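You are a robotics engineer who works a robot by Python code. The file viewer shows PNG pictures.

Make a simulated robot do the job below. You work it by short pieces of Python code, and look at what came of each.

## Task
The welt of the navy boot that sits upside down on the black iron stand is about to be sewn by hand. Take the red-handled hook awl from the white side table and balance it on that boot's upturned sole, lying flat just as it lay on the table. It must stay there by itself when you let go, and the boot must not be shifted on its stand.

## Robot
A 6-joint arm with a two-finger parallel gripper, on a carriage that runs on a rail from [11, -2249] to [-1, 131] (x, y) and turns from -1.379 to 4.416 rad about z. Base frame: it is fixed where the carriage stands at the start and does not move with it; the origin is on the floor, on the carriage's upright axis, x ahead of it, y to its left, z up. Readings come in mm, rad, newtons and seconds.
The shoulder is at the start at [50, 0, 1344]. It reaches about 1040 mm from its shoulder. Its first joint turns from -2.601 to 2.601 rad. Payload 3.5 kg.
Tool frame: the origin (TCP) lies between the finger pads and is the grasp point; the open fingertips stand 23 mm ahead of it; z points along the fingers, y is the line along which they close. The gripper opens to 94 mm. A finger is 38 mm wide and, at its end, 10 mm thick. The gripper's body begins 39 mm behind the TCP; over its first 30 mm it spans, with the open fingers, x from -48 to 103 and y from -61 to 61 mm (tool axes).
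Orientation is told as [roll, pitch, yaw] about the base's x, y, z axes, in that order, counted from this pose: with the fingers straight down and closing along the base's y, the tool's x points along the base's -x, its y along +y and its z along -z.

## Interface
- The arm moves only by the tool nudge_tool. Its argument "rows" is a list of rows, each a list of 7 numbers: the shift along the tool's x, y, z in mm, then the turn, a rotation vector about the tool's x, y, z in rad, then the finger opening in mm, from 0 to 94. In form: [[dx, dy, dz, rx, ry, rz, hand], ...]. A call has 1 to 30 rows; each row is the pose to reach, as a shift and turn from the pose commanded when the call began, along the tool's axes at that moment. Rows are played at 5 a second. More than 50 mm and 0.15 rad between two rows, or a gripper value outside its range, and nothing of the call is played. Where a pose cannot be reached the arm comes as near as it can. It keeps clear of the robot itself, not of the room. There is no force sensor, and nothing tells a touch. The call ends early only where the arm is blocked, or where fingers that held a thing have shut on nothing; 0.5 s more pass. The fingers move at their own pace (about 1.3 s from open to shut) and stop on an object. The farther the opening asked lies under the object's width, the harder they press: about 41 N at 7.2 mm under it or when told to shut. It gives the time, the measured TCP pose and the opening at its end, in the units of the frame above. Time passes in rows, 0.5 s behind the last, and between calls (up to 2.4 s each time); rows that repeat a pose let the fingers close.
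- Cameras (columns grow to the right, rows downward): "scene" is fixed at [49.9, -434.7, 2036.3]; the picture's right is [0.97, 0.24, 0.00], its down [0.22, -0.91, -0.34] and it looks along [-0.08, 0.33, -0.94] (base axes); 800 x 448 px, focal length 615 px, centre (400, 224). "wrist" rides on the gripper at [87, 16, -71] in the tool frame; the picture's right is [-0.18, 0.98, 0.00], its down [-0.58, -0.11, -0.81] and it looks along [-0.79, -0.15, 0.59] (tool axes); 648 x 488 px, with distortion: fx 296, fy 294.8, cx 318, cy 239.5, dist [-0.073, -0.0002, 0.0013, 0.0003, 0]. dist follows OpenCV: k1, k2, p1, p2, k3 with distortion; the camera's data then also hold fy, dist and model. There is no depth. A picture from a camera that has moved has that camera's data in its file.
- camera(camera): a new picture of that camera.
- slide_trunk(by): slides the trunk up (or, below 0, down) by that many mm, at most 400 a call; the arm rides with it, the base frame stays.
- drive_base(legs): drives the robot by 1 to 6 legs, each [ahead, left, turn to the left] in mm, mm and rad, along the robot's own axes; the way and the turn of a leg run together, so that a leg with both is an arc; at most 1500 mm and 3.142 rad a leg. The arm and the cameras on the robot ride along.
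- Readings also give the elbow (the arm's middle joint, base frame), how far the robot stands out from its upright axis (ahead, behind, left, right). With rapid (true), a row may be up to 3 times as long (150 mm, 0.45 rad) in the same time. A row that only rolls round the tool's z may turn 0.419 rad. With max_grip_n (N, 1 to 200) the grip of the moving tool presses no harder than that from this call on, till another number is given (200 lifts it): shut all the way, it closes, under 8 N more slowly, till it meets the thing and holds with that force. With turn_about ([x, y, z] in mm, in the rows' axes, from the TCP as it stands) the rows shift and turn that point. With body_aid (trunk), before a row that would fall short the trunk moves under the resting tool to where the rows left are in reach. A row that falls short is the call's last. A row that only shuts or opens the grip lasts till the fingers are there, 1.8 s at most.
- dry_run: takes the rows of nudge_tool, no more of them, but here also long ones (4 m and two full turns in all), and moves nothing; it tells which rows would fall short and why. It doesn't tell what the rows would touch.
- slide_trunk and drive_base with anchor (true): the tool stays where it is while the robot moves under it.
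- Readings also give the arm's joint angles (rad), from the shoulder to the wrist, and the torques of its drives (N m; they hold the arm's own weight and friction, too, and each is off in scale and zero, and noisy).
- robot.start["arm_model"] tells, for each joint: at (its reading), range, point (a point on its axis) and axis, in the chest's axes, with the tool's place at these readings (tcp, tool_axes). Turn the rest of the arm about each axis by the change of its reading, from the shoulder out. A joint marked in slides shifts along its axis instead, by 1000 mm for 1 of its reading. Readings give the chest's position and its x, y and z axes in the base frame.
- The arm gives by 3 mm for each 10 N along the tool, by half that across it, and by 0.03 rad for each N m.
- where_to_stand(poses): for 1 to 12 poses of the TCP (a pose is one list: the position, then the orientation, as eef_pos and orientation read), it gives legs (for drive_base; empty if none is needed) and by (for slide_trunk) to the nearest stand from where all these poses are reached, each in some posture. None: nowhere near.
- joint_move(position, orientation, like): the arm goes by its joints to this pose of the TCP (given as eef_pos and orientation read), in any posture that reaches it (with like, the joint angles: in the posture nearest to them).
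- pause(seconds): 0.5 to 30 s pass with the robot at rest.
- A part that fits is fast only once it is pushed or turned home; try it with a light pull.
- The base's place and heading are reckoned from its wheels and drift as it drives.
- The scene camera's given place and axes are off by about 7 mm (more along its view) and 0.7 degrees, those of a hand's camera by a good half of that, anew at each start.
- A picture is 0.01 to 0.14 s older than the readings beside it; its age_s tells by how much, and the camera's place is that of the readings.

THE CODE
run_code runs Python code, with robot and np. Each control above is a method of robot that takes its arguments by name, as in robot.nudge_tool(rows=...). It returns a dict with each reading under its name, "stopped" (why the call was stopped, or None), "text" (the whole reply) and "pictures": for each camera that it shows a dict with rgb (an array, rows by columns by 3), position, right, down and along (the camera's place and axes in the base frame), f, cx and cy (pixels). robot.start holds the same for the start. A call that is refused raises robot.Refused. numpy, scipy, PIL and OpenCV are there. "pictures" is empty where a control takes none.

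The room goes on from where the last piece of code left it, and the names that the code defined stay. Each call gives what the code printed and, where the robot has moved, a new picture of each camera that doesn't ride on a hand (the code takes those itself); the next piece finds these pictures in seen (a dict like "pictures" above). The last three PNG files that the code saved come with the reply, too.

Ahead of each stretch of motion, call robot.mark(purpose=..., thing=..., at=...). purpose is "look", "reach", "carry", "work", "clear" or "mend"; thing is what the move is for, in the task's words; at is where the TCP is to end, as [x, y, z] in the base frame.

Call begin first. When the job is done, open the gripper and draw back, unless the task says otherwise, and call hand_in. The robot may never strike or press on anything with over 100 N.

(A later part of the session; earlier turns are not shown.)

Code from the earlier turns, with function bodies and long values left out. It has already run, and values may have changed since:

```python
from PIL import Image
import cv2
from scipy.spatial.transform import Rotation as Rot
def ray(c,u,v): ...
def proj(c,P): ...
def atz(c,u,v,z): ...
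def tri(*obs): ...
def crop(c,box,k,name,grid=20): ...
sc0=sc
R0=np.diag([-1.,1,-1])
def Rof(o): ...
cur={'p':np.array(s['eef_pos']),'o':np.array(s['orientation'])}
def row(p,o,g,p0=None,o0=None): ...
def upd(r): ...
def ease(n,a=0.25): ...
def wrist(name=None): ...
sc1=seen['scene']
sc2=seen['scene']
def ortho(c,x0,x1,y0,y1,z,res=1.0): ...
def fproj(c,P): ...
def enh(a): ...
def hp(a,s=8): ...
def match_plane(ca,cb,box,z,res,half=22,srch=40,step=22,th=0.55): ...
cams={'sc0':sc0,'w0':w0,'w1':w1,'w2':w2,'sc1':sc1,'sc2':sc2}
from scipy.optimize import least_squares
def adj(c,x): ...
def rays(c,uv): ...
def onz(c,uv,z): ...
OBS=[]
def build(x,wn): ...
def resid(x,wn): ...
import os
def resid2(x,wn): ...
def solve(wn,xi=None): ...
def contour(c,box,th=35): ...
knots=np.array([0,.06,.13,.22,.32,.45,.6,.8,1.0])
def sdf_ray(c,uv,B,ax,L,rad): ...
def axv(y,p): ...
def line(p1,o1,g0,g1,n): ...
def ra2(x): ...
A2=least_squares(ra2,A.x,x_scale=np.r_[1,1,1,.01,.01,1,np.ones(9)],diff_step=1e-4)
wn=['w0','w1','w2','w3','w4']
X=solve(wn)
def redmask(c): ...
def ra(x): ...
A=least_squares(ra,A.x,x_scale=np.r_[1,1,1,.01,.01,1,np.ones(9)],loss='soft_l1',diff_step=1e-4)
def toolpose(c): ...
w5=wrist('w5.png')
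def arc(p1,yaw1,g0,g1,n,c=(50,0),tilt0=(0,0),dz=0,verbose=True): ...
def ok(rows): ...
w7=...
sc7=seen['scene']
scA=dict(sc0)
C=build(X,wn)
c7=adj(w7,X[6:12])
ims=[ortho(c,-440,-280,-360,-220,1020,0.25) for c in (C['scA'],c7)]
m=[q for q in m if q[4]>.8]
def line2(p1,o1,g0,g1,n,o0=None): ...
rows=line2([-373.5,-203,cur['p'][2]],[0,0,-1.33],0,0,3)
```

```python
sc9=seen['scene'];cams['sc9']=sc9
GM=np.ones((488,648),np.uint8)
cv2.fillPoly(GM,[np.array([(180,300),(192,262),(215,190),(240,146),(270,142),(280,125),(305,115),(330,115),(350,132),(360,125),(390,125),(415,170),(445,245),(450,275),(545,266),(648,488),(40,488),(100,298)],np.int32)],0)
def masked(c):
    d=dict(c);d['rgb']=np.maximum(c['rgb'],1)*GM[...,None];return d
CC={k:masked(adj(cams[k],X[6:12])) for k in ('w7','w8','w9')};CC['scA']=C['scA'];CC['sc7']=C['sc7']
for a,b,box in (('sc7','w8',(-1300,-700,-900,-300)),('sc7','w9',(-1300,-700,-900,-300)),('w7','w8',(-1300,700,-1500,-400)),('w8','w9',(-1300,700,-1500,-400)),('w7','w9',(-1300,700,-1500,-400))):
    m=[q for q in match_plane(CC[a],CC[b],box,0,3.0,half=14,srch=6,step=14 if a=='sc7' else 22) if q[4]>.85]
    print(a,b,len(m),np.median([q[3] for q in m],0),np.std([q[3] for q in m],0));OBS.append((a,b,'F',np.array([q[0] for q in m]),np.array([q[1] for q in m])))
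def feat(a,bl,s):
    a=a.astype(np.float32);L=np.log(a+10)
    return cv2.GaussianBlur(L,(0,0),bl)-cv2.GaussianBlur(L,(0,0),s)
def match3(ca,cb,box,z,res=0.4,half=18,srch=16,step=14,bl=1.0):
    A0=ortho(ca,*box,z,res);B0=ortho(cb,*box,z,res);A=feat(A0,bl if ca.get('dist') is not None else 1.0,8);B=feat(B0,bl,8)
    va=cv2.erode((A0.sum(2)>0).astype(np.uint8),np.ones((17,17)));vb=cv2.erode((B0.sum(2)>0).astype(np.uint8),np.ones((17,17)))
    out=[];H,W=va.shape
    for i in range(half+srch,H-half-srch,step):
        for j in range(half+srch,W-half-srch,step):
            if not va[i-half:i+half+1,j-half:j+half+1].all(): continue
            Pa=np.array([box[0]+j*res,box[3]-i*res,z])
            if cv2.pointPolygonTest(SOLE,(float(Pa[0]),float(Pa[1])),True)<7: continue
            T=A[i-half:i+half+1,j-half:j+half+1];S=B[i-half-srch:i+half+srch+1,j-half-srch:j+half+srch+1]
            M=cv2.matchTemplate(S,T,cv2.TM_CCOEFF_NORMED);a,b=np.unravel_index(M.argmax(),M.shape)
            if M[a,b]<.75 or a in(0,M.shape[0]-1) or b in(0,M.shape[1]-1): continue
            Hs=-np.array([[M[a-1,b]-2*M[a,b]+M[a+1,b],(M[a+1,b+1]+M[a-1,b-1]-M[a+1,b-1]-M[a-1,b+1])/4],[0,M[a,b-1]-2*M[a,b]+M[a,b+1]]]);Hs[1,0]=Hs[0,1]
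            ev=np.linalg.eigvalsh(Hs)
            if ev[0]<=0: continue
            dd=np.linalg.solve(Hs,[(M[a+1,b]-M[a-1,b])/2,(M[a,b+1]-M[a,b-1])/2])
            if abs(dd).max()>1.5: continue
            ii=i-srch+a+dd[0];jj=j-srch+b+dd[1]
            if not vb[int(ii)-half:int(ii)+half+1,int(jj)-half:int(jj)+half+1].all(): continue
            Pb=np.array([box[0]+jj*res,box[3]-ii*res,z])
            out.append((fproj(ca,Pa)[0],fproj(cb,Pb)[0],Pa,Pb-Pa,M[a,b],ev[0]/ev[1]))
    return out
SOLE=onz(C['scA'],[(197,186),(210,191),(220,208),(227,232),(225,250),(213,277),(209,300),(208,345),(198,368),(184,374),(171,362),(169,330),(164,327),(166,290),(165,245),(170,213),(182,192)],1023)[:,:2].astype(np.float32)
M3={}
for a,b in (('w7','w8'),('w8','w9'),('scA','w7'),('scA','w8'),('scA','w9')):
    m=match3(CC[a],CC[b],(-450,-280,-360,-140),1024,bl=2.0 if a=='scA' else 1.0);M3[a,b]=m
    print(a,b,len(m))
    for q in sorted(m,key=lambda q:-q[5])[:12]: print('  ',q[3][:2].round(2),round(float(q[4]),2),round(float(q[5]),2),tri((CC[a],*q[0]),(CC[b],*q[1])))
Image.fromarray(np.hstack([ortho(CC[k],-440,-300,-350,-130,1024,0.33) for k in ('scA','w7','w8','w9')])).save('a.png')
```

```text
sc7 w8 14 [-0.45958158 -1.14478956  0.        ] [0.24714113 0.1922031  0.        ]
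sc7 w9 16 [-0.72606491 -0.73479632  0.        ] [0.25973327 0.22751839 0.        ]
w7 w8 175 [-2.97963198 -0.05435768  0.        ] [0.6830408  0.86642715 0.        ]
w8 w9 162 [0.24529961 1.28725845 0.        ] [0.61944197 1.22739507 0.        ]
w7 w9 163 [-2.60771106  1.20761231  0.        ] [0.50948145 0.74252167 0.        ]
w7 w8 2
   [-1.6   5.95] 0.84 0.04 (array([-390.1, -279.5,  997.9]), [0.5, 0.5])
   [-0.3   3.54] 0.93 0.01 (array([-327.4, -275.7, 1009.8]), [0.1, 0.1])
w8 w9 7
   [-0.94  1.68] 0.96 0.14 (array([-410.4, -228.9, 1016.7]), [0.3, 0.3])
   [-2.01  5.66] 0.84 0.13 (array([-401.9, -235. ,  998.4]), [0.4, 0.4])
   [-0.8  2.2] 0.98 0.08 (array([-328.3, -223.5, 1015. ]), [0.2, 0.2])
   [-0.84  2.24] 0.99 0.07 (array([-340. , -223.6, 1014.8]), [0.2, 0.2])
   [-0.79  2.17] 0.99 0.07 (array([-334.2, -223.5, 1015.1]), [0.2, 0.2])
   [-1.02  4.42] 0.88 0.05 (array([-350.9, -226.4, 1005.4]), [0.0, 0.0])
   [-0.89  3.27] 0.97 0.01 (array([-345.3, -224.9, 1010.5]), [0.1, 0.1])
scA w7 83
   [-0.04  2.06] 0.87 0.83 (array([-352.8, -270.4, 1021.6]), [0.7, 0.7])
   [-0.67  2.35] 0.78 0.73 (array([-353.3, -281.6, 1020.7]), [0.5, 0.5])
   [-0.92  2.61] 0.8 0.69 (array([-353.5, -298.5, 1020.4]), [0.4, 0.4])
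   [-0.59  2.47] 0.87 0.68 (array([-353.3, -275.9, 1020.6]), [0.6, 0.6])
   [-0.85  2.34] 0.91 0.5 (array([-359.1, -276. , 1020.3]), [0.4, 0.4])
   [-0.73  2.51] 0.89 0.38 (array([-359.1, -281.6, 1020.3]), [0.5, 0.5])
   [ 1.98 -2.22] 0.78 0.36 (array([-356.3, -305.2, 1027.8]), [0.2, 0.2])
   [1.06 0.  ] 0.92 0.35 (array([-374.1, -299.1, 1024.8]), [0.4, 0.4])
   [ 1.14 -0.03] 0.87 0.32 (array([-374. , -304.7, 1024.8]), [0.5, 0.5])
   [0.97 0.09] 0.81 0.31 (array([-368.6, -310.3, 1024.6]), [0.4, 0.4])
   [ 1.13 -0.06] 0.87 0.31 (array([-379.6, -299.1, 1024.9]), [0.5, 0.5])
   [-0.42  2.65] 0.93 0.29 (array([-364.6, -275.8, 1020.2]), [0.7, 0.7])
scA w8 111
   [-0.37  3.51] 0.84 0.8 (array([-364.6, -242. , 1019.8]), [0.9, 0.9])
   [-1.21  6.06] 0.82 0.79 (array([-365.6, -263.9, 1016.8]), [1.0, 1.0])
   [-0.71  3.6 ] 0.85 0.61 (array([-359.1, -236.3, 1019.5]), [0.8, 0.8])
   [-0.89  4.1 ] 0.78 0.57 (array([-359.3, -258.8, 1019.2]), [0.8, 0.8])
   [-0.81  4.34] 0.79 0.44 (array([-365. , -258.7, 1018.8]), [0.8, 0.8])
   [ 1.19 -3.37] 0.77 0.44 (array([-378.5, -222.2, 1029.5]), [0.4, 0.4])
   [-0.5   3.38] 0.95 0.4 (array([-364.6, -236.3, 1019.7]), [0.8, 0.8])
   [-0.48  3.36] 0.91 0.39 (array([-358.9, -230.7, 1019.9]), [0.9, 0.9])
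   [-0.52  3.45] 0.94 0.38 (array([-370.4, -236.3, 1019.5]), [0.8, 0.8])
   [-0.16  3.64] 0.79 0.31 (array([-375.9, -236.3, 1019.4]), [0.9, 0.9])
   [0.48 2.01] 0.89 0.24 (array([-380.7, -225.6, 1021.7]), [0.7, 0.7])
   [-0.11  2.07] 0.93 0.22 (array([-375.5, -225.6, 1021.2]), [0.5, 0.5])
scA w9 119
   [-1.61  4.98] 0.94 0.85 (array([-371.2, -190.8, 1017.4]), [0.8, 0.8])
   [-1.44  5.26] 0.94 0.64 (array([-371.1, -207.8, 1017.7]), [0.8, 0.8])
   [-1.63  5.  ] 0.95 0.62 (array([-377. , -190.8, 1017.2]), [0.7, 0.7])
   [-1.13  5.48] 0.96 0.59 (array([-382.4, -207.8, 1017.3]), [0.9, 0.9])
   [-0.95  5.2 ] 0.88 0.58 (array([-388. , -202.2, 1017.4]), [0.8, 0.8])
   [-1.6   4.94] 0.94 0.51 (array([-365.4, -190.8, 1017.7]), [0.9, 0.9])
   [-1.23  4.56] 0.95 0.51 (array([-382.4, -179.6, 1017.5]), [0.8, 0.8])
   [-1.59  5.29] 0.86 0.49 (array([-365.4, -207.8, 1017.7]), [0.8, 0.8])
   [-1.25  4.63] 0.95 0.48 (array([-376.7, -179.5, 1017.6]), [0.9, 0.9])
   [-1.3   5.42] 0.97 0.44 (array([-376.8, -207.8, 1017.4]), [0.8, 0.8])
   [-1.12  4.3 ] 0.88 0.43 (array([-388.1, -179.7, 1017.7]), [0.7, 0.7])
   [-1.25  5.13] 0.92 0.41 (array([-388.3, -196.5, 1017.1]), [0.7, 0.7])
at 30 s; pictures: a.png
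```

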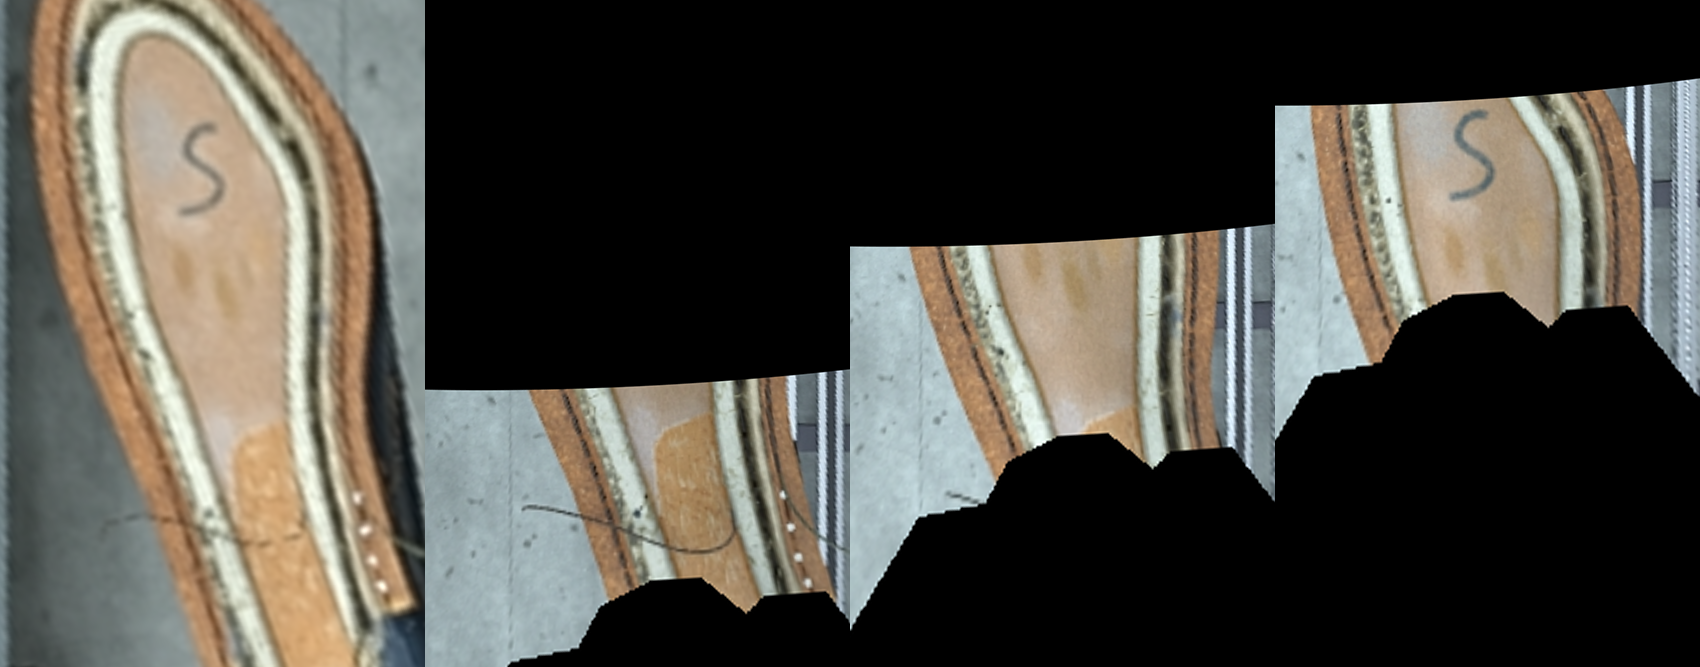

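```python
def featm(a,bl,s=8):
    v=cv2.erode((a.min(2)>0).astype(np.uint8),np.ones((7,7))).astype(np.float32)
    L=np.log(a.astype(np.float32)+10)*v[...,None]
    g=lambda k:cv2.GaussianBlur(L,(0,0),k)/np.maximum(cv2.GaussianBlur(v,(0,0),k),1e-3)[...,None]
    return (g(bl)-g(s))*v[...,None],v
def tracks(CC,ref,others,box,z,res=0.35,half=14,srch=14,step=12,cmin=0.15):
    O={k:ortho(CC[k],*box,z,res) for k in [ref]+others}
    Fs,va=featm(O[ref],1.0);Fb,_=featm(O[ref],2.2);F={k:featm(O[k],1.0) for k in others}
    H,W=va.shape;out=[]
    for i in range(half+srch,H-half-srch,step):
        for j in range(half+srch,W-half-srch,step):
            if not va[i-half:i+half+1,j-half:j+half+1].all(): continue
            Pa=np.array([box[0]+j*res,box[3]-i*res,z])
            if cv2.pointPolygonTest(SOLE,(float(Pa[0]),float(Pa[1])),True)<7: continue
            tr={ref:(fproj(CC[ref],Pa)[0],1)}
            for k in others:
                B,vb=F[k];A_=Fb if k.startswith('sc') else Fs
                if not vb[i,j]: continue
                M=cv2.matchTemplate(B[i-half-srch:i+half+srch+1,j-half-srch:j+half+srch+1],A_[i-half:i+half+1,j-half:j+half+1],cv2.TM_CCOEFF_NORMED)
                a,b=np.unravel_index(M.argmax(),M.shape)
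                if M[a,b]<.85 or a in(0,M.shape[0]-1) or b in(0,M.shape[1]-1): continue
                Hs=-np.array([[M[a-1,b]-2*M[a,b]+M[a+1,b],(M[a+1,b+1]+M[a-1,b-1]-M[a+1,b-1]-M[a-1,b+1])/4],[0,M[a,b-1]-2*M[a,b]+M[a,b+1]]]);Hs[1,0]=Hs[0,1]
                ev=np.linalg.eigvalsh(Hs)
                if ev[0]<=cmin*ev[1]: continue
                dd=np.linalg.solve(Hs,[(M[a+1,b]-M[a-1,b])/2,(M[a,b+1]-M[a,b-1])/2])
                ii=i-srch+a+dd[0];jj=j-srch+b+dd[1]
                if abs(dd).max()>1.2 or not vb[int(ii)-half:int(ii)+half+1,int(jj)-half:int(jj)+half+1].all(): continue
                tr[k]=(fproj(CC[k],[box[0]+jj*res,box[3]-ii*res,z])[0],M[a,b])
            if len(tr)>1: out.append(tr)
    return out
def triT(C,TR):
    n=len(TR);A_=np.zeros((n,3,3));b=np.zeros((n,3));L=[]
    for k in sorted({k for t in TR for k in t}):
        idx=np.array([i for i,t in enumerate(TR) if k in t]);uv=np.array([TR[i][k][0] for i in idx])
        d=rays(C[k],uv);M=(np.eye(3)-d[:,:,None]*d[:,None,:])*(0.3 if k.startswith('sc') else 1)
        A_[idx]+=M;b[idx]+=M@C[k]['position'];L.append((k,idx,uv))
    P=np.linalg.solve(A_,b[...,None])[...,0]
    return P,np.concatenate([((fproj(C[k],P[idx])-uv)/(0.15 if k.startswith('sc') else 0.25)).ravel() for k,idx,uv in L])
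def solve3(wn,TR):
    x0=np.zeros(13+6*len(wn)+3);x0[:len(X)-3]=X[:-3];x0[-3:]=X[-3:]
    f=lambda x:np.r_[resid2(x,wn),triT(build(x,wn),TR)[1]]
    S=least_squares(f,x0,x_scale=np.r_[np.tile([1,1,1,.001,.001,.001],2),1,np.tile([1,1,1,.001,.001,.001],len(wn)),1,1,1],loss='soft_l1',f_scale=2,max_nfev=15)
    print(S.x[:13].round(4),S.x[13:-3].reshape(-1,6).round(4),S.x[-3:],np.sqrt(np.mean(S.fun**2)),sep='\n')
    return S.x
box=(-450,-280,-360,-140)
TR=tracks(CC,'w7',['w8','scA'],box,1020)+tracks(CC,'w8',['w9','scA'],box,1020)+tracks(CC,'w9',['scA'],box,1020)
print(len(TR),sum(len(t)>2 for t in TR))
wn=['w0','w1','w2','w3','w4','w7','w8','w9'];X=solve3(wn,TR);C=build(X,wn)
def showpts(TR,name,z=1020):
    from PIL import ImageDraw
    P,r=triT(C,TR);print('rms',r.std())
    res=0.17;bx=(-440,-300,-335,-150)
    base=ortho(C['scA'],*bx,z,res)
    im=Image.fromarray((base*.6+100).astype(np.uint8));d=ImageDraw.Draw(im)
    for p,t in zip(P,TR):
        x,y=(p[0]-bx[0])/res,(bx[3]-p[1])/res;d.text((x-10,y-5),'%.1f'%(p[2]-1000),fill='black' if 'scA' in t else 'blue')
    im.save(name);return P
P=showpts(TR,'a.png')
for k in ('w7','w8','w9'):
    p,R=toolpose(C[k]);print(k,p.round(1),Rot.from_matrix(R@R0).as_euler('xyz').round(4))
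```

```text
179 11
[  1.7014  -4.6588  -1.7309  -0.0113  -0.0009   0.0029  -0.9535   0.5968   8.467   -0.006   -0.0022  -0.0015 700.2872]
[[ 0.1741 -0.1127  0.1579 -0.0013  0.0006  0.0004]
 [-0.8982 -0.3621  0.0896 -0.0005 -0.0009  0.0014]
 [-0.3213  0.4202  0.8641  0.0014  0.0003 -0.0006]
 [ 0.0562 -0.2673 -0.5026 -0.0008  0.0001 -0.0015]
 [ 1.0431  0.5983 -0.7847  0.0001  0.0006 -0.0005]
 [-0.1054 -1.2946 -0.2358 -0.0004 -0.0014 -0.0001]
 [-0.5653  0.1217 -0.3379  0.0004  0.0007 -0.0001]
 [ 0.3307  0.9584  1.0275  0.0006 -0.0006  0.0008]]
[-0.54914514  0.8897364  -0.40279244]
0.4093739610364965
rms 0.31739467808532196
w7 [-356.5 -295.1 1133.7] [-0.0031  0.003  -1.3316]
w8 [-362.6 -248.7 1133.9] [-0.0027  0.0032 -1.3306]
w9 [-371.5 -203.5 1133.8] [-0.0028  0.0032 -1.3305]
at 30 s; pictures: a.png
```

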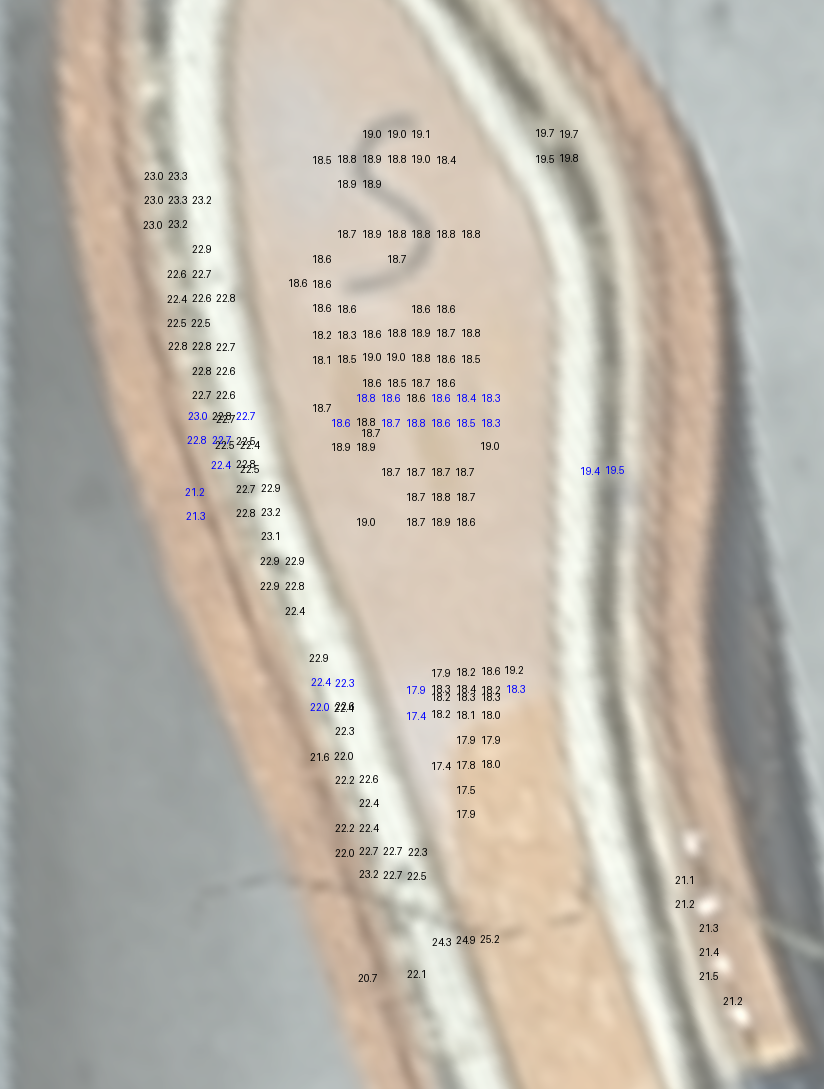

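```python
p,R=toolpose(C['w9']);cur['p']=np.array([p[0],p[1],cur['p'][2]]);cur['o'][2]=-1.3305
rows=line2([-380,-166.5,cur['p'][2]],[0,0,-1.375],0,0,3)
if ok(rows):
    robot.mark(purpose='carry',thing='red-handled hook awl',at=[-380,-166.5,1052])
    upd(robot.nudge_tool(rows=rows))
    w10=wrist('w10.png');cams['w10']=w10
    upd(robot.slide_trunk(by=-66));print(cur['r']['joint torques'])
    w11=wrist('w11.png');cams['w11']=w11
```

```text
{'stopped': None, 'time': 30.9, 'eef_pos': [-379.6, -167.0, 1133.1], 'orientation': [-0.005, -0.004, -1.381], 'finger_gap': 31.5, 'joint angles': [1.655, 0.0, 0.014, 0.003, 0.005, -1.567, -1.47], 'chest position': [0.3, 1.1, 1305.2], 'robot x, y, heading': [-0.9, 0.8, -1.194]}
{'stopped': None, 'time': 32.3, 'eef_pos': [-379.6, -168.9, 1067.7], 'orientation': [-0.005, -0.004, -1.381], 'finger_gap': 31.5, 'joint angles': [1.655, 0.0, 0.014, 0.003, 0.005, -1.567, -1.47], 'chest position': [0.6, -0.2, 1238.7], 'robot x, y, heading': [-0.9, 0.8, -1.194]}
[0.1, -0.01, -0.25, -0.1, 0.0, 0.01, 0.0]
at 32 s; pictures: scene, w10.png, w11.png
```

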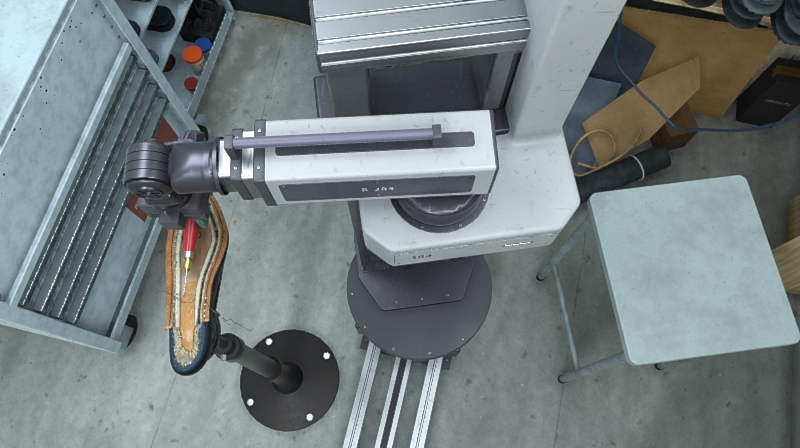

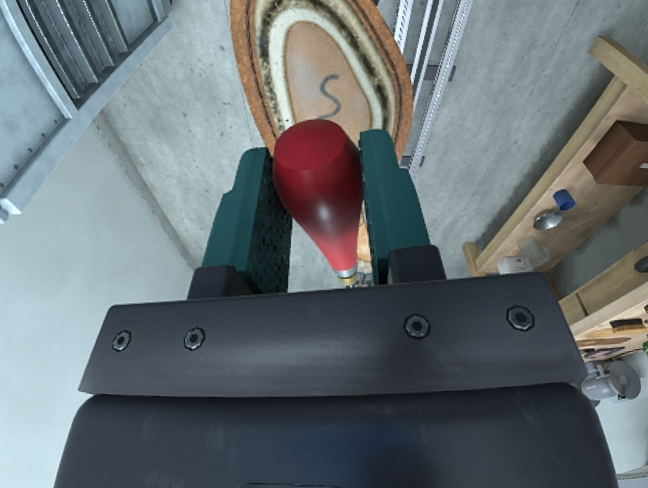

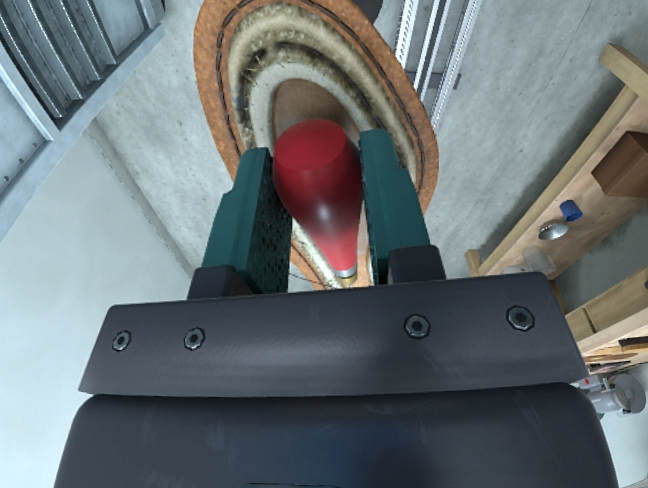

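```python
sc11=seen['scene'];cams['sc11']=sc11
CC={k:masked(C[k]) for k in ('w7','w8','w9')};CC['scA']=C['scA']
for k in ('w10','w11'): CC[k]=masked(adj(cams[k],X[6:12]))
for a,b in (('w9','w10'),('w9','w11'),('w10','w11')):
    m=[q for q in match_plane(CC[a],CC[b],(-1300,700,-1500,-400),0,3.0,half=14,srch=6,step=26) if q[4]>.85]
    print(a,b,len(m),np.median([q[3] for q in m],0));OBS.append((a,b,'F',np.array([q[0] for q in m]),np.array([q[1] for q in m])))
box2=(-450,-300,-240,-95)
TR2=tracks(CC,'w10',['w9','w11','scA'],box2,1021)
print(len(TR2),sum('w11' in t for t in TR2))
wn=wn+['w10','w11'];X=solve3(wn,TR+TR2);C=build(X,wn)
for k in ('w4','w9','w10','w11'):
    p,R=toolpose(C[k]);print(k,p.round(1),Rot.from_matrix(R@R0).as_euler('xyz').round(4))
# awl in the tool frame (from the grasp)
p4,R4=toolpose(C['w4']);Bt=R4.T@(A.x[:3]-p4)+[0,.35,0];axt=R4.T@axv(*A.x[3:5])+[0,.01,0]
print(Bt,axt)
from PIL import ImageDraw
def plan(p,R,name,TRs):
    P,r=triT(C,TRs);res=0.19;bx=(-445,-300,-330,-105)
    im=Image.fromarray((ortho(C['scA'],*bx,1020,res)*.7+70).astype(np.uint8));d=ImageDraw.Draw(im)
    f=lambda q:((q[0]-bx[0])/res,(bx[3]-q[1])/res)
    for q,t in zip(P,TRs):
        x,y=f(q);d.text((x-10,y-5),'%.1f'%(q[2]-1000),fill='blue' if 'w11' in t else 'black')
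    ss=list(knots*85)+[97,112,119,119,160.6];rr=list(A2.x[6:])+[7,6.5,3,.7,.7]
    for sg in (1,-1):
        d.line([f(p+R@(Bt+s_*axt+[0,sg*r_,0])) for s_,r_ in zip([0]+ss,[0]+rr)],fill='red',width=2)
        d.line([f(p+R@np.array([x,sg*y,23])) for x,y in [(19,16),(19,26),(-19,26),(-19,16),(19,16)]],fill='green',width=2)
    im.save(name)
plan(p,R,'a.png',TR2)
print('tip px',fproj(C['sc11'],p+R@(Bt+160.6*axt)),'chuck',fproj(C['sc11'],p+R@(Bt+119*axt)), p+R@(Bt+160.6*axt))
crop(sc11,(160,200,230,320),9,'b.png',10)
crop(w11,(240,100,420,310),5,'c.png',10)
```

```text
w9 w10 104 [0.63012126 0.02111876 0.        ]
w9 w11 102 [1.30671175 1.51865508 0.        ]
w10 w11 108 [0.57963391 1.48284468 0.        ]
93 25
[  1.7631  -4.5689  -1.3936  -0.0113  -0.0008   0.003   -0.9502   0.565    8.3921  -0.0062  -0.0025  -0.0015 700.3932]
[[ 0.1937 -0.1078  0.2096 -0.0012  0.0007  0.0005]
 [-0.8603 -0.4458  0.1015 -0.0003 -0.0009  0.0013]
 [-0.3401  0.4134  0.8438  0.0015  0.0003 -0.0007]
 [ 0.032  -0.2742 -0.5142 -0.0007  0.0001 -0.0016]
 [ 0.9849  0.6097 -0.801   0.0001  0.0006 -0.0005]
 [ 0.0641 -1.5295 -0.1853 -0.0004 -0.0014  0.0002]
 [-0.3896 -0.1188 -0.2849  0.0004  0.0007  0.0002]
 [ 0.5141  0.6937  1.0847  0.0006 -0.0006  0.0011]
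 [-0.6045  0.1964  0.033   0.0002  0.0003 -0.0002]
 [-0.0099  0.261  -0.1948 -0.0007 -0.0004 -0.0005]]
[-0.53159673  0.91629513 -0.36955179]
0.43985456855211413
w4 [471.2  63.5 733.9] [-0.0001  0.0056  1.8189]
w9 [-371.3 -203.4 1133.6] [-0.0026  0.0032 -1.3306]
w10 [-379.7 -167.7 1133.7] [-0.002  -0.0043 -1.381 ]
w11 [-379.5 -168.  1067.5] [-0.0022 -0.0044 -1.381 ]
[21.73073748 -0.92313998 16.44763082] [-0.9969148   0.00937215  0.07848872]
tip px [[181.91682197 296.98688202]] chuck [[185.15286223 272.16868113]] [-352.8326945  -303.90343098 1039.08527248]
at 32 s; pictures: a.png, b.png, c.png
```

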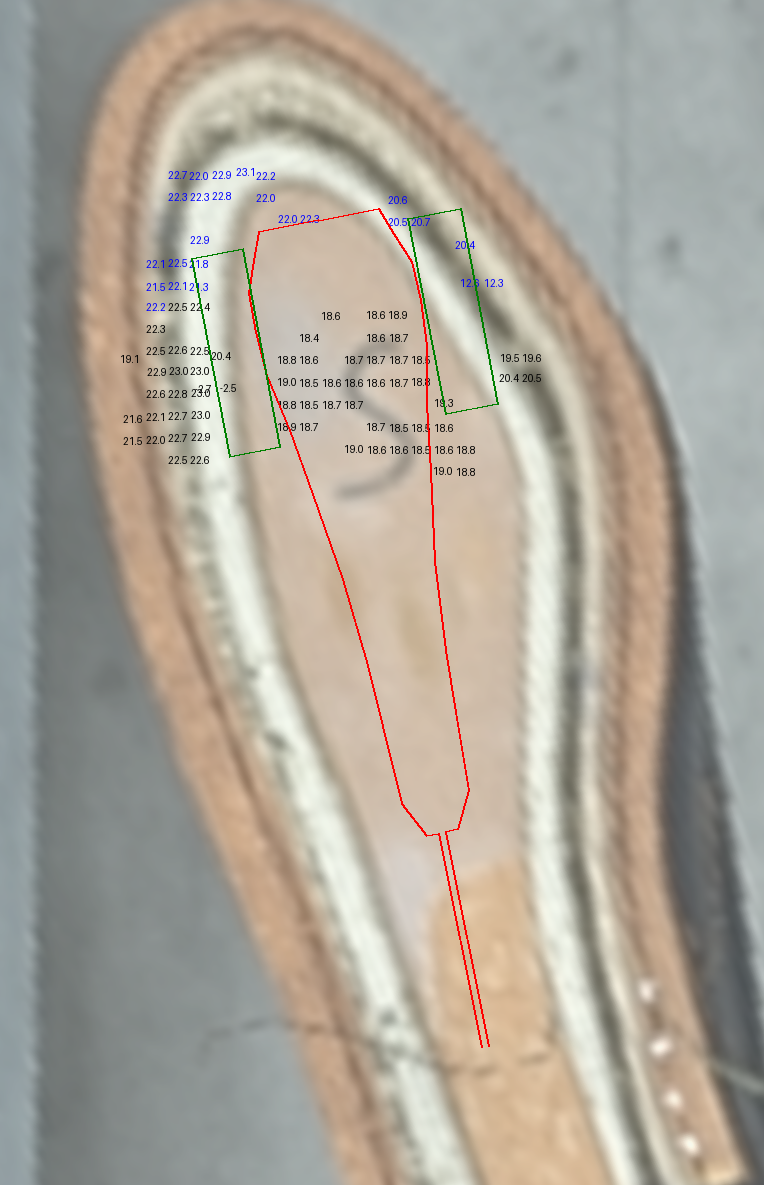

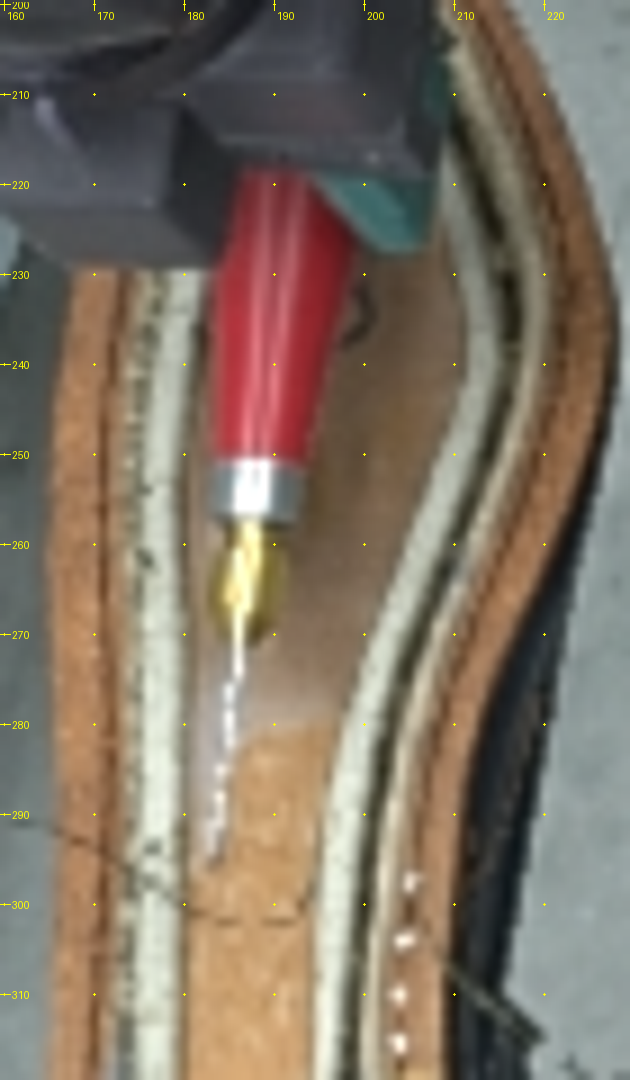

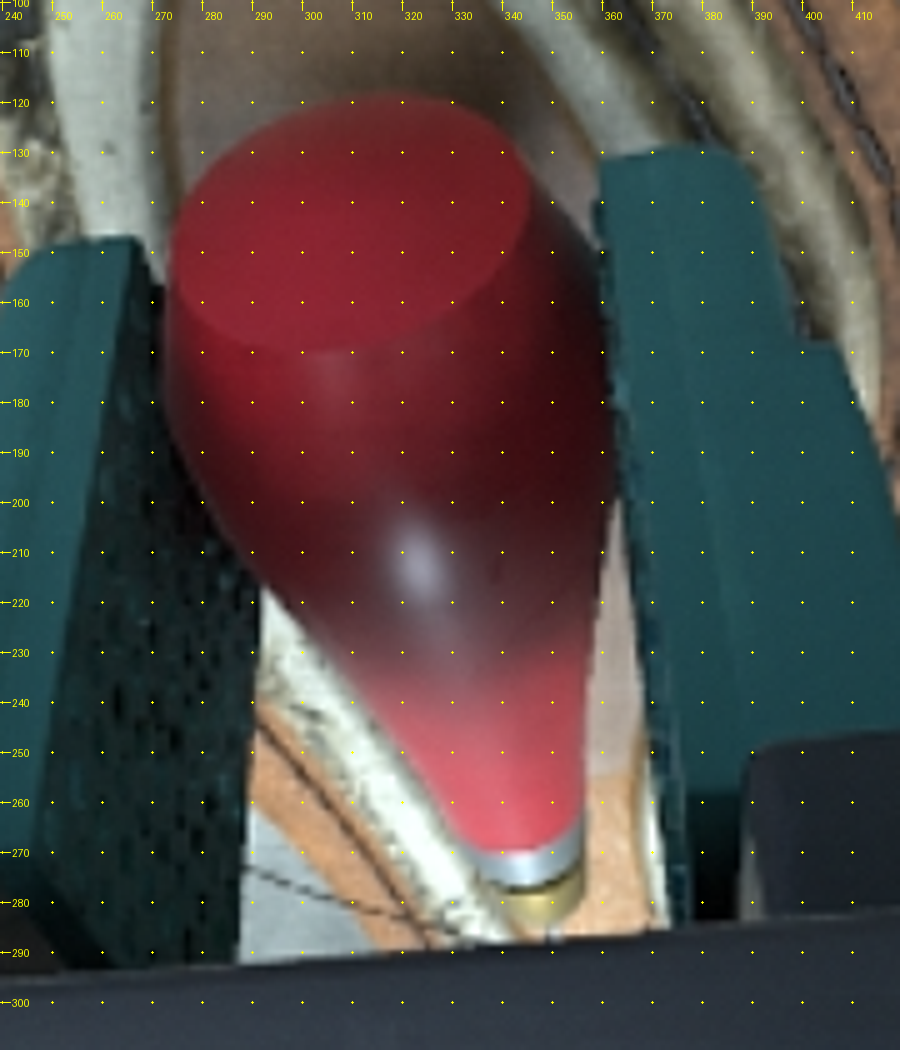

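```python
P2,_=triT(C,TR2)
def locate(w,ref='w11'):
    # pose of a new wrist picture against the boot, by the features of a known one
    cn=masked(adj(w,X[6:12]));D={'w10':masked(C['w10']),'w11':masked(C['w11']),'scA':C['scA'],'n':cn}
    T=[t for t in tracks(D,'w11',['w10','n'],(-450,-300,-220,-95),1021.5,res=0.3,srch=12,step=10,cmin=0.1) if len(t)==3]
    P,_=triT(D,[{k:v for k,v in t.items() if k!='n'} for t in T]);uv=np.array([t['n'][0] for t in T])
    m=[q for q in match_plane(D['w11'],cn,(-1300,700,-1500,-400),0,3.0,half=14,srch=6,step=26) if q[4]>.85]
    Pf=np.array([q[2] for q in m]);uf=np.array([q[1] for q in m])
    S=least_squares(lambda x:np.r_[(fproj(adj(cn,x),P)-uv).ravel(),(fproj(adj(cn,x),Pf)-uf).ravel()],np.zeros(6),x_scale=[1,1,1,.001,.001,.001],loss='soft_l1',f_scale=.3)
    c=adj(adj(w,X[6:12]),S.x);p,R=toolpose(c)
    print(len(T),len(m),'rms',S.fun.std().round(3),'tcp',p.round(2),Rot.from_matrix(R@R0).as_euler('xyz').round(4))
    return c
def side(ws,box,k,name):
    ims=[]
    for w in ws: crop(w,box,k,'/tmp/t.png',10);ims.append(np.array(Image.open('/tmp/t.png')))
    Image.fromarray(np.hstack(ims)).save(name)
robot.mark(purpose='carry',thing='red-handled hook awl',at=[-379.5,-168,1052])
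upd(robot.slide_trunk(by=-12.5));print(cur['r']['joint torques'])
w12=wrist('w12.png');c12=locate(w12)
side([w5,w11,w12],(265,110,375,295),5,'a.png')
```

```text
{'stopped': None, 'time': 33.1, 'eef_pos': [-379.6, -167.8, 1055.4], 'orientation': [-0.005, -0.004, -1.381], 'finger_gap': 31.5, 'joint angles': [1.655, 0.0, 0.014, 0.003, 0.005, -1.567, -1.47], 'chest position': [0.1, 0.2, 1227.4], 'robot x, y, heading': [-0.9, 0.8, -1.194]}
[0.04, -0.03, -0.02, -0.32, -0.02, 0.02, 0.0]
60 92 rms 0.134 tcp [-379.63 -168.17 1055.36] [-0.0021 -0.0045 -1.381 ]
at 33 s; pictures: scene, w12.png, t.png, a.png
```

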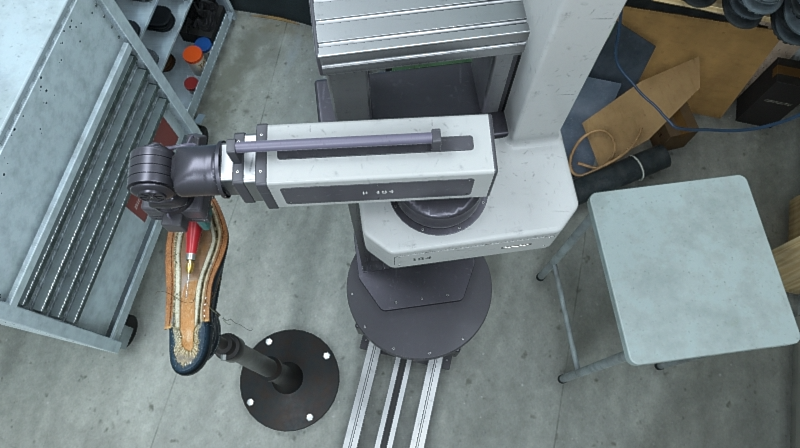

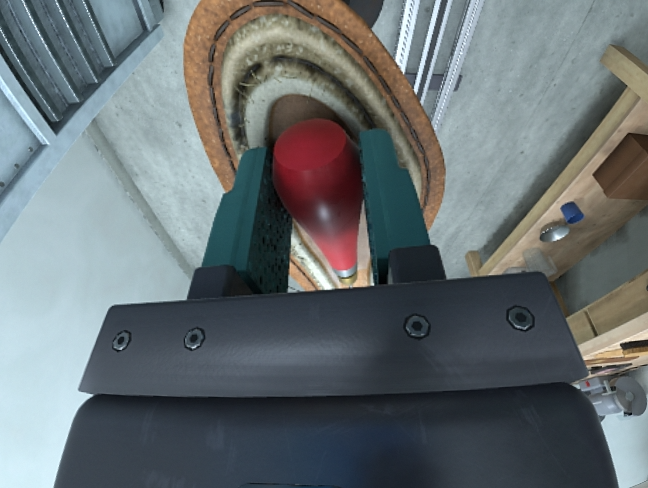

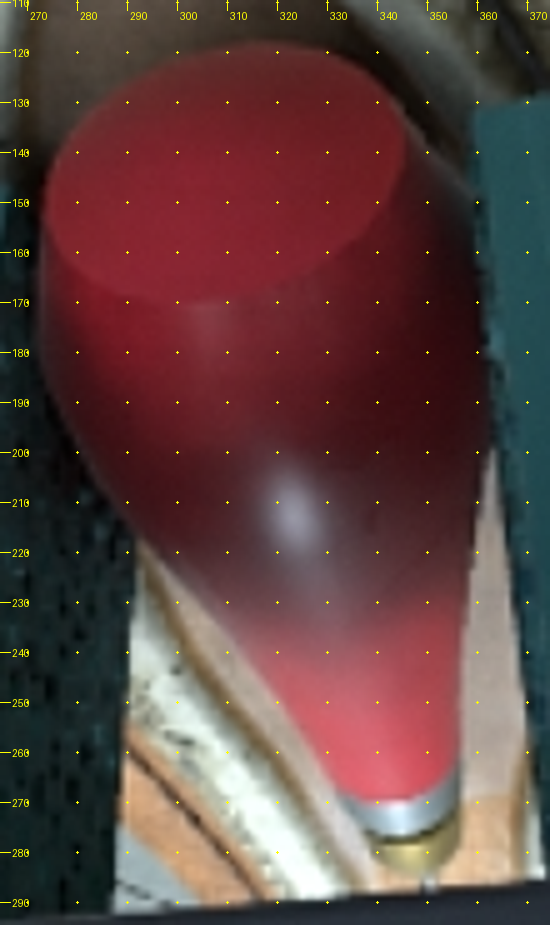

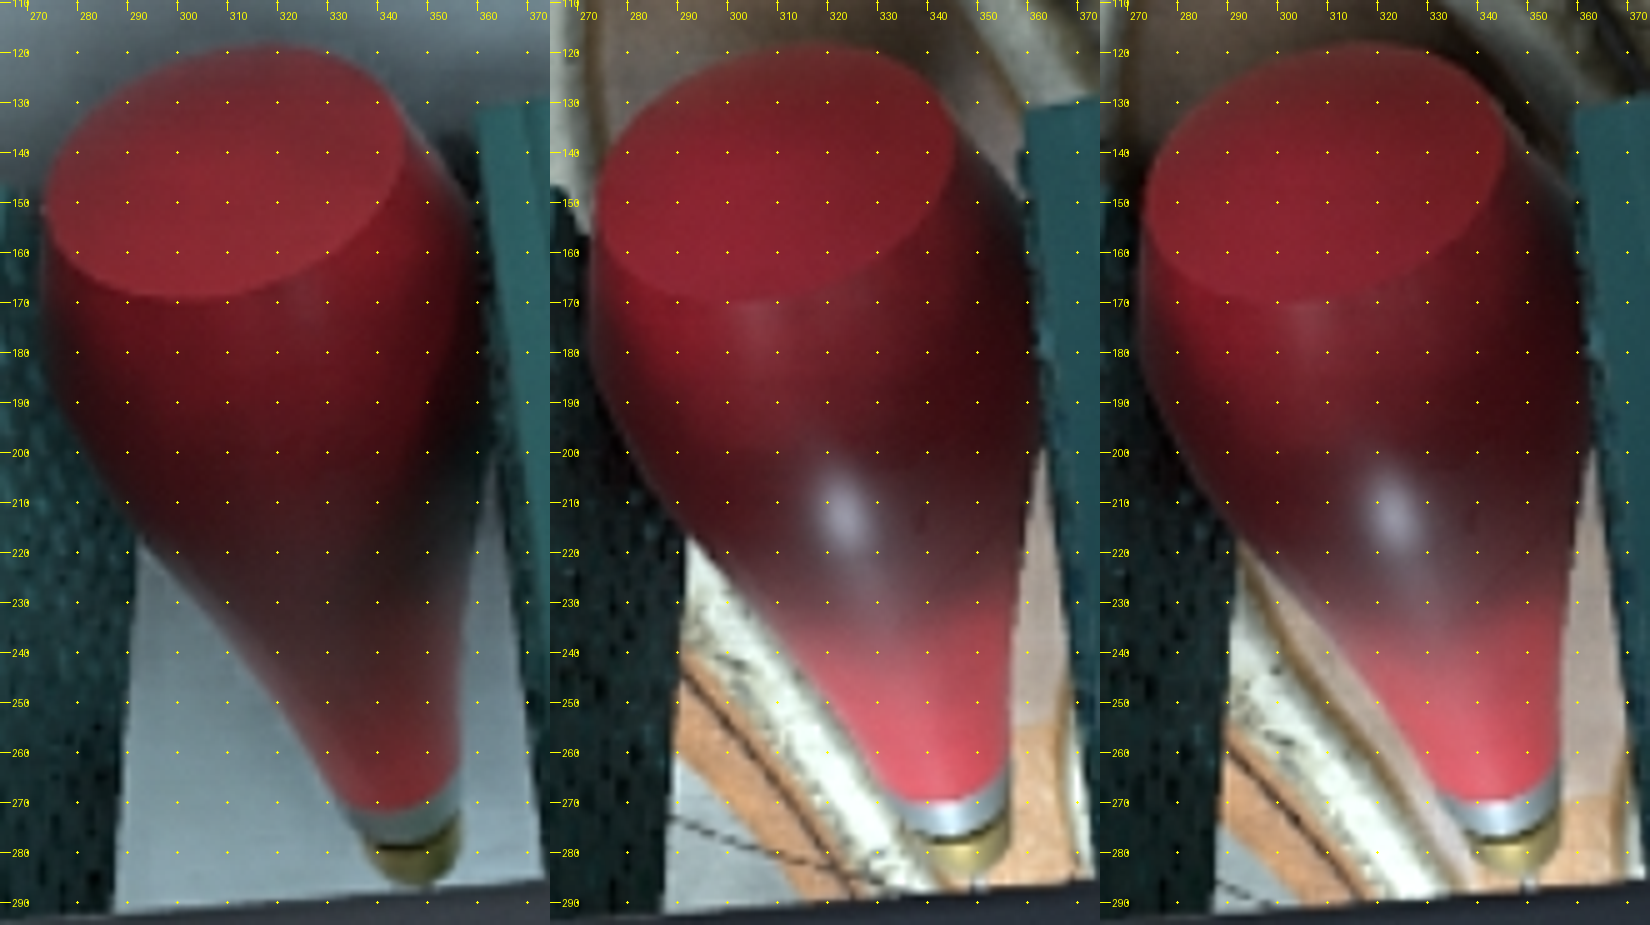

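```python
robot.mark(purpose='carry',thing='red-handled hook awl',at=[-379.5,-168,1052])
upd(robot.slide_trunk(by=-3.3));print(cur['r']['joint torques'])
w13=wrist();c13=locate(w13)
side([w5,w12,w13],(265,110,375,295),5,'a.png');os.remove('/tmp/t.png')
for w in (w5,w11,w12,w13):
    a=redmask(w)[262:280,339:345].mean(1);g=-np.diff(a);i=g.argmax();k=np.arange(i-2,i+3)
    b=redmask(w)[110:128,312:322].mean(1);h=np.diff(b);j=h.argmax();l=np.arange(j-2,j+3)
    print(round(262.5+(g[k]*k).sum()/g[k].sum(),2),round(110.5+(h[l]*l).sum()/h[l].sum(),2))
```

```text
{'stopped': None, 'time': 33.7, 'eef_pos': [-379.8, -167.6, 1050.9], 'orientation': [-0.007, -0.004, -1.381], 'finger_gap': 31.5, 'joint angles': [1.653, 0.0, 0.014, 0.003, 0.003, -1.566, -1.47], 'chest position': [1.5, 0.0, 1223.0], 'robot x, y, heading': [-0.9, 0.8, -1.194]}
[-0.39, -0.02, -0.77, -0.84, -0.03, -0.09, 0.03]
57 87 rms 0.204 tcp [-379.62 -168.13 1052.32] [-0.0029 -0.004  -1.3811]
271.65 118.7
269.91 118.54
269.88 118.38
271.35 118.43
at 34 s; pictures: scene, a.png
```

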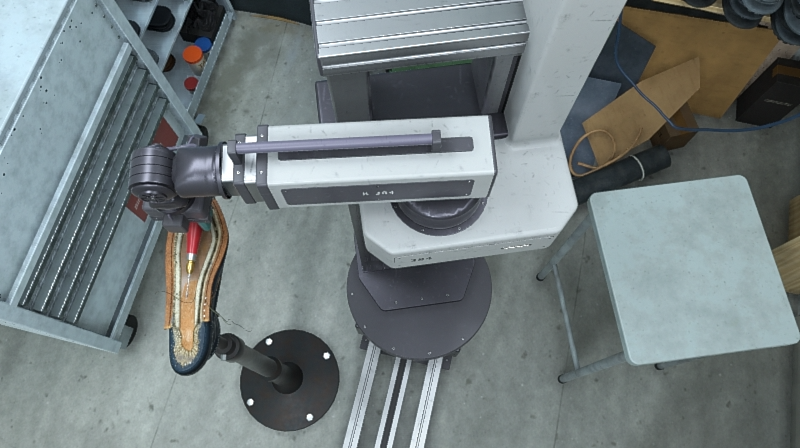

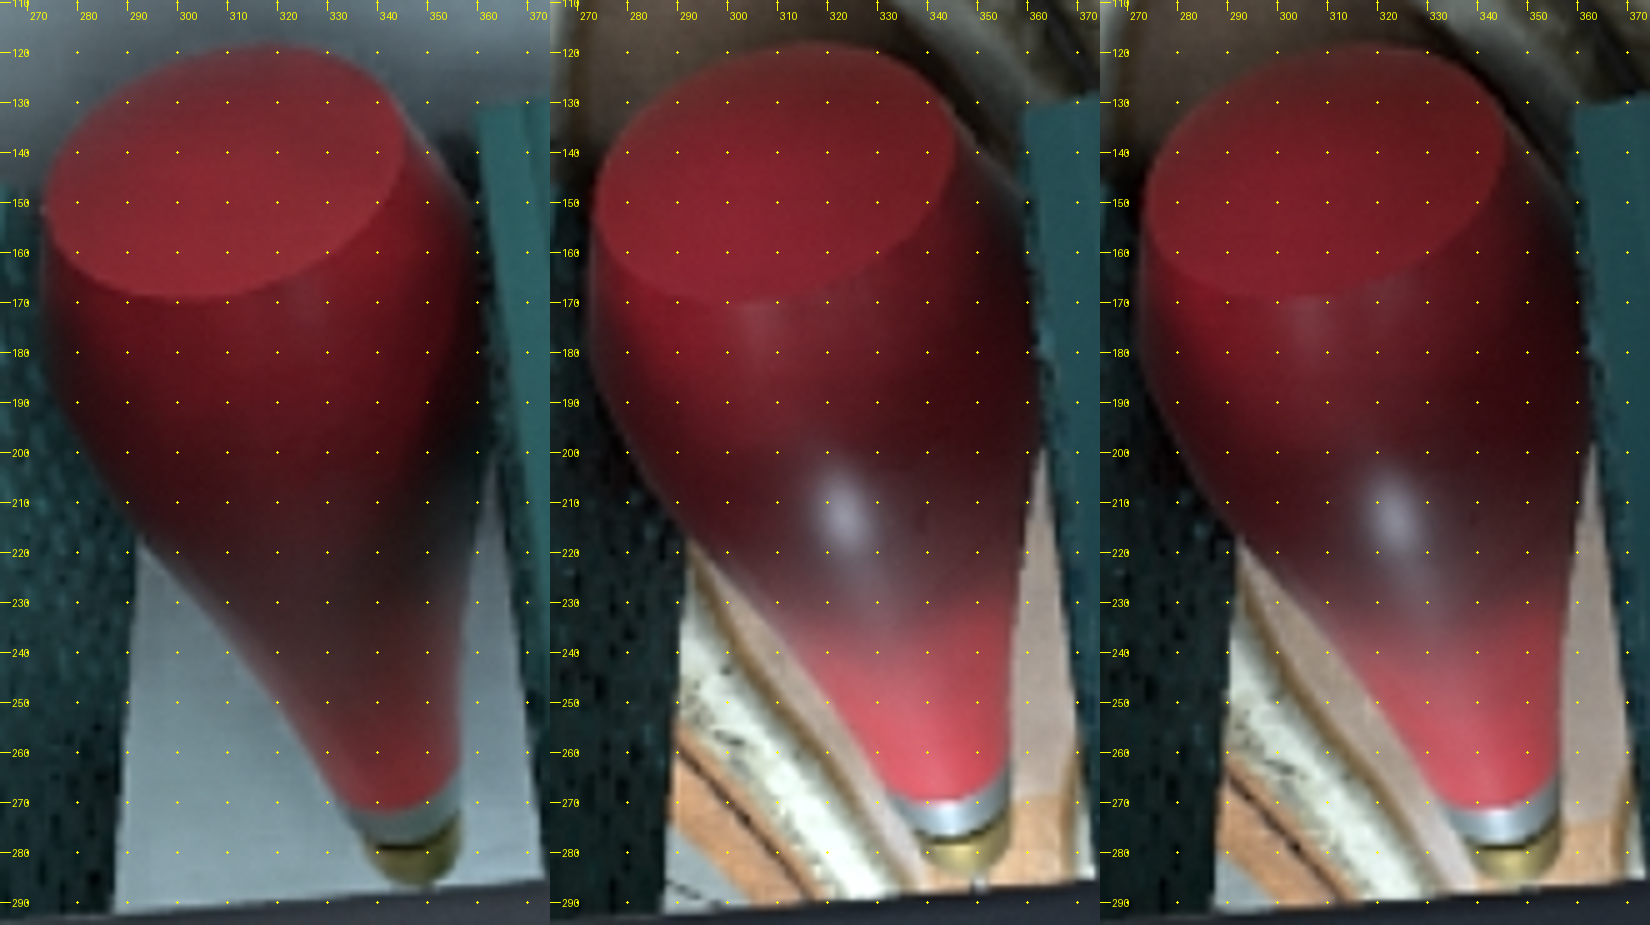

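```python
sc13=seen['scene']
robot.mark(purpose='clear',thing='red-handled hook awl',at=[-379.5,-168,1052])
upd(robot.nudge_tool(rows=[[0,0,0,0,0,0,36],[0,0,0,0,0,0,50]]));print(cur['r']['joint torques'])
w14=wrist('w14.png');c14=locate(w14)
sc14=robot.camera(camera='scene')['pictures']['scene']
side([w13,w14],(235,100,405,295),4,'a.png');side([sc13,sc14],(155,180,240,380),5,'b.png');os.remove('/tmp/t.png')
```

```text
{'stopped': None, 'time': 35.0, 'eef_pos': [-380.0, -167.7, 1050.7], 'orientation': [0.004, -0.002, -1.378], 'finger_gap': 50.4, 'joint angles': [1.653, 0.0, 0.014, 0.003, 0.003, -1.574, -1.468], 'chest position': [1.1, -0.2, 1223.0], 'robot x, y, heading': [-0.9, 0.8, -1.194]}
[0.13, -0.03, 0.22, 0.26, -0.01, 0.02, 0.0]
49 76 rms 0.15 tcp [-379.98 -168.15 1051.71] [ 0.0059 -0.0013 -1.3812]
at 36 s; pictures: scene, w14.png, a.png, b.png
```

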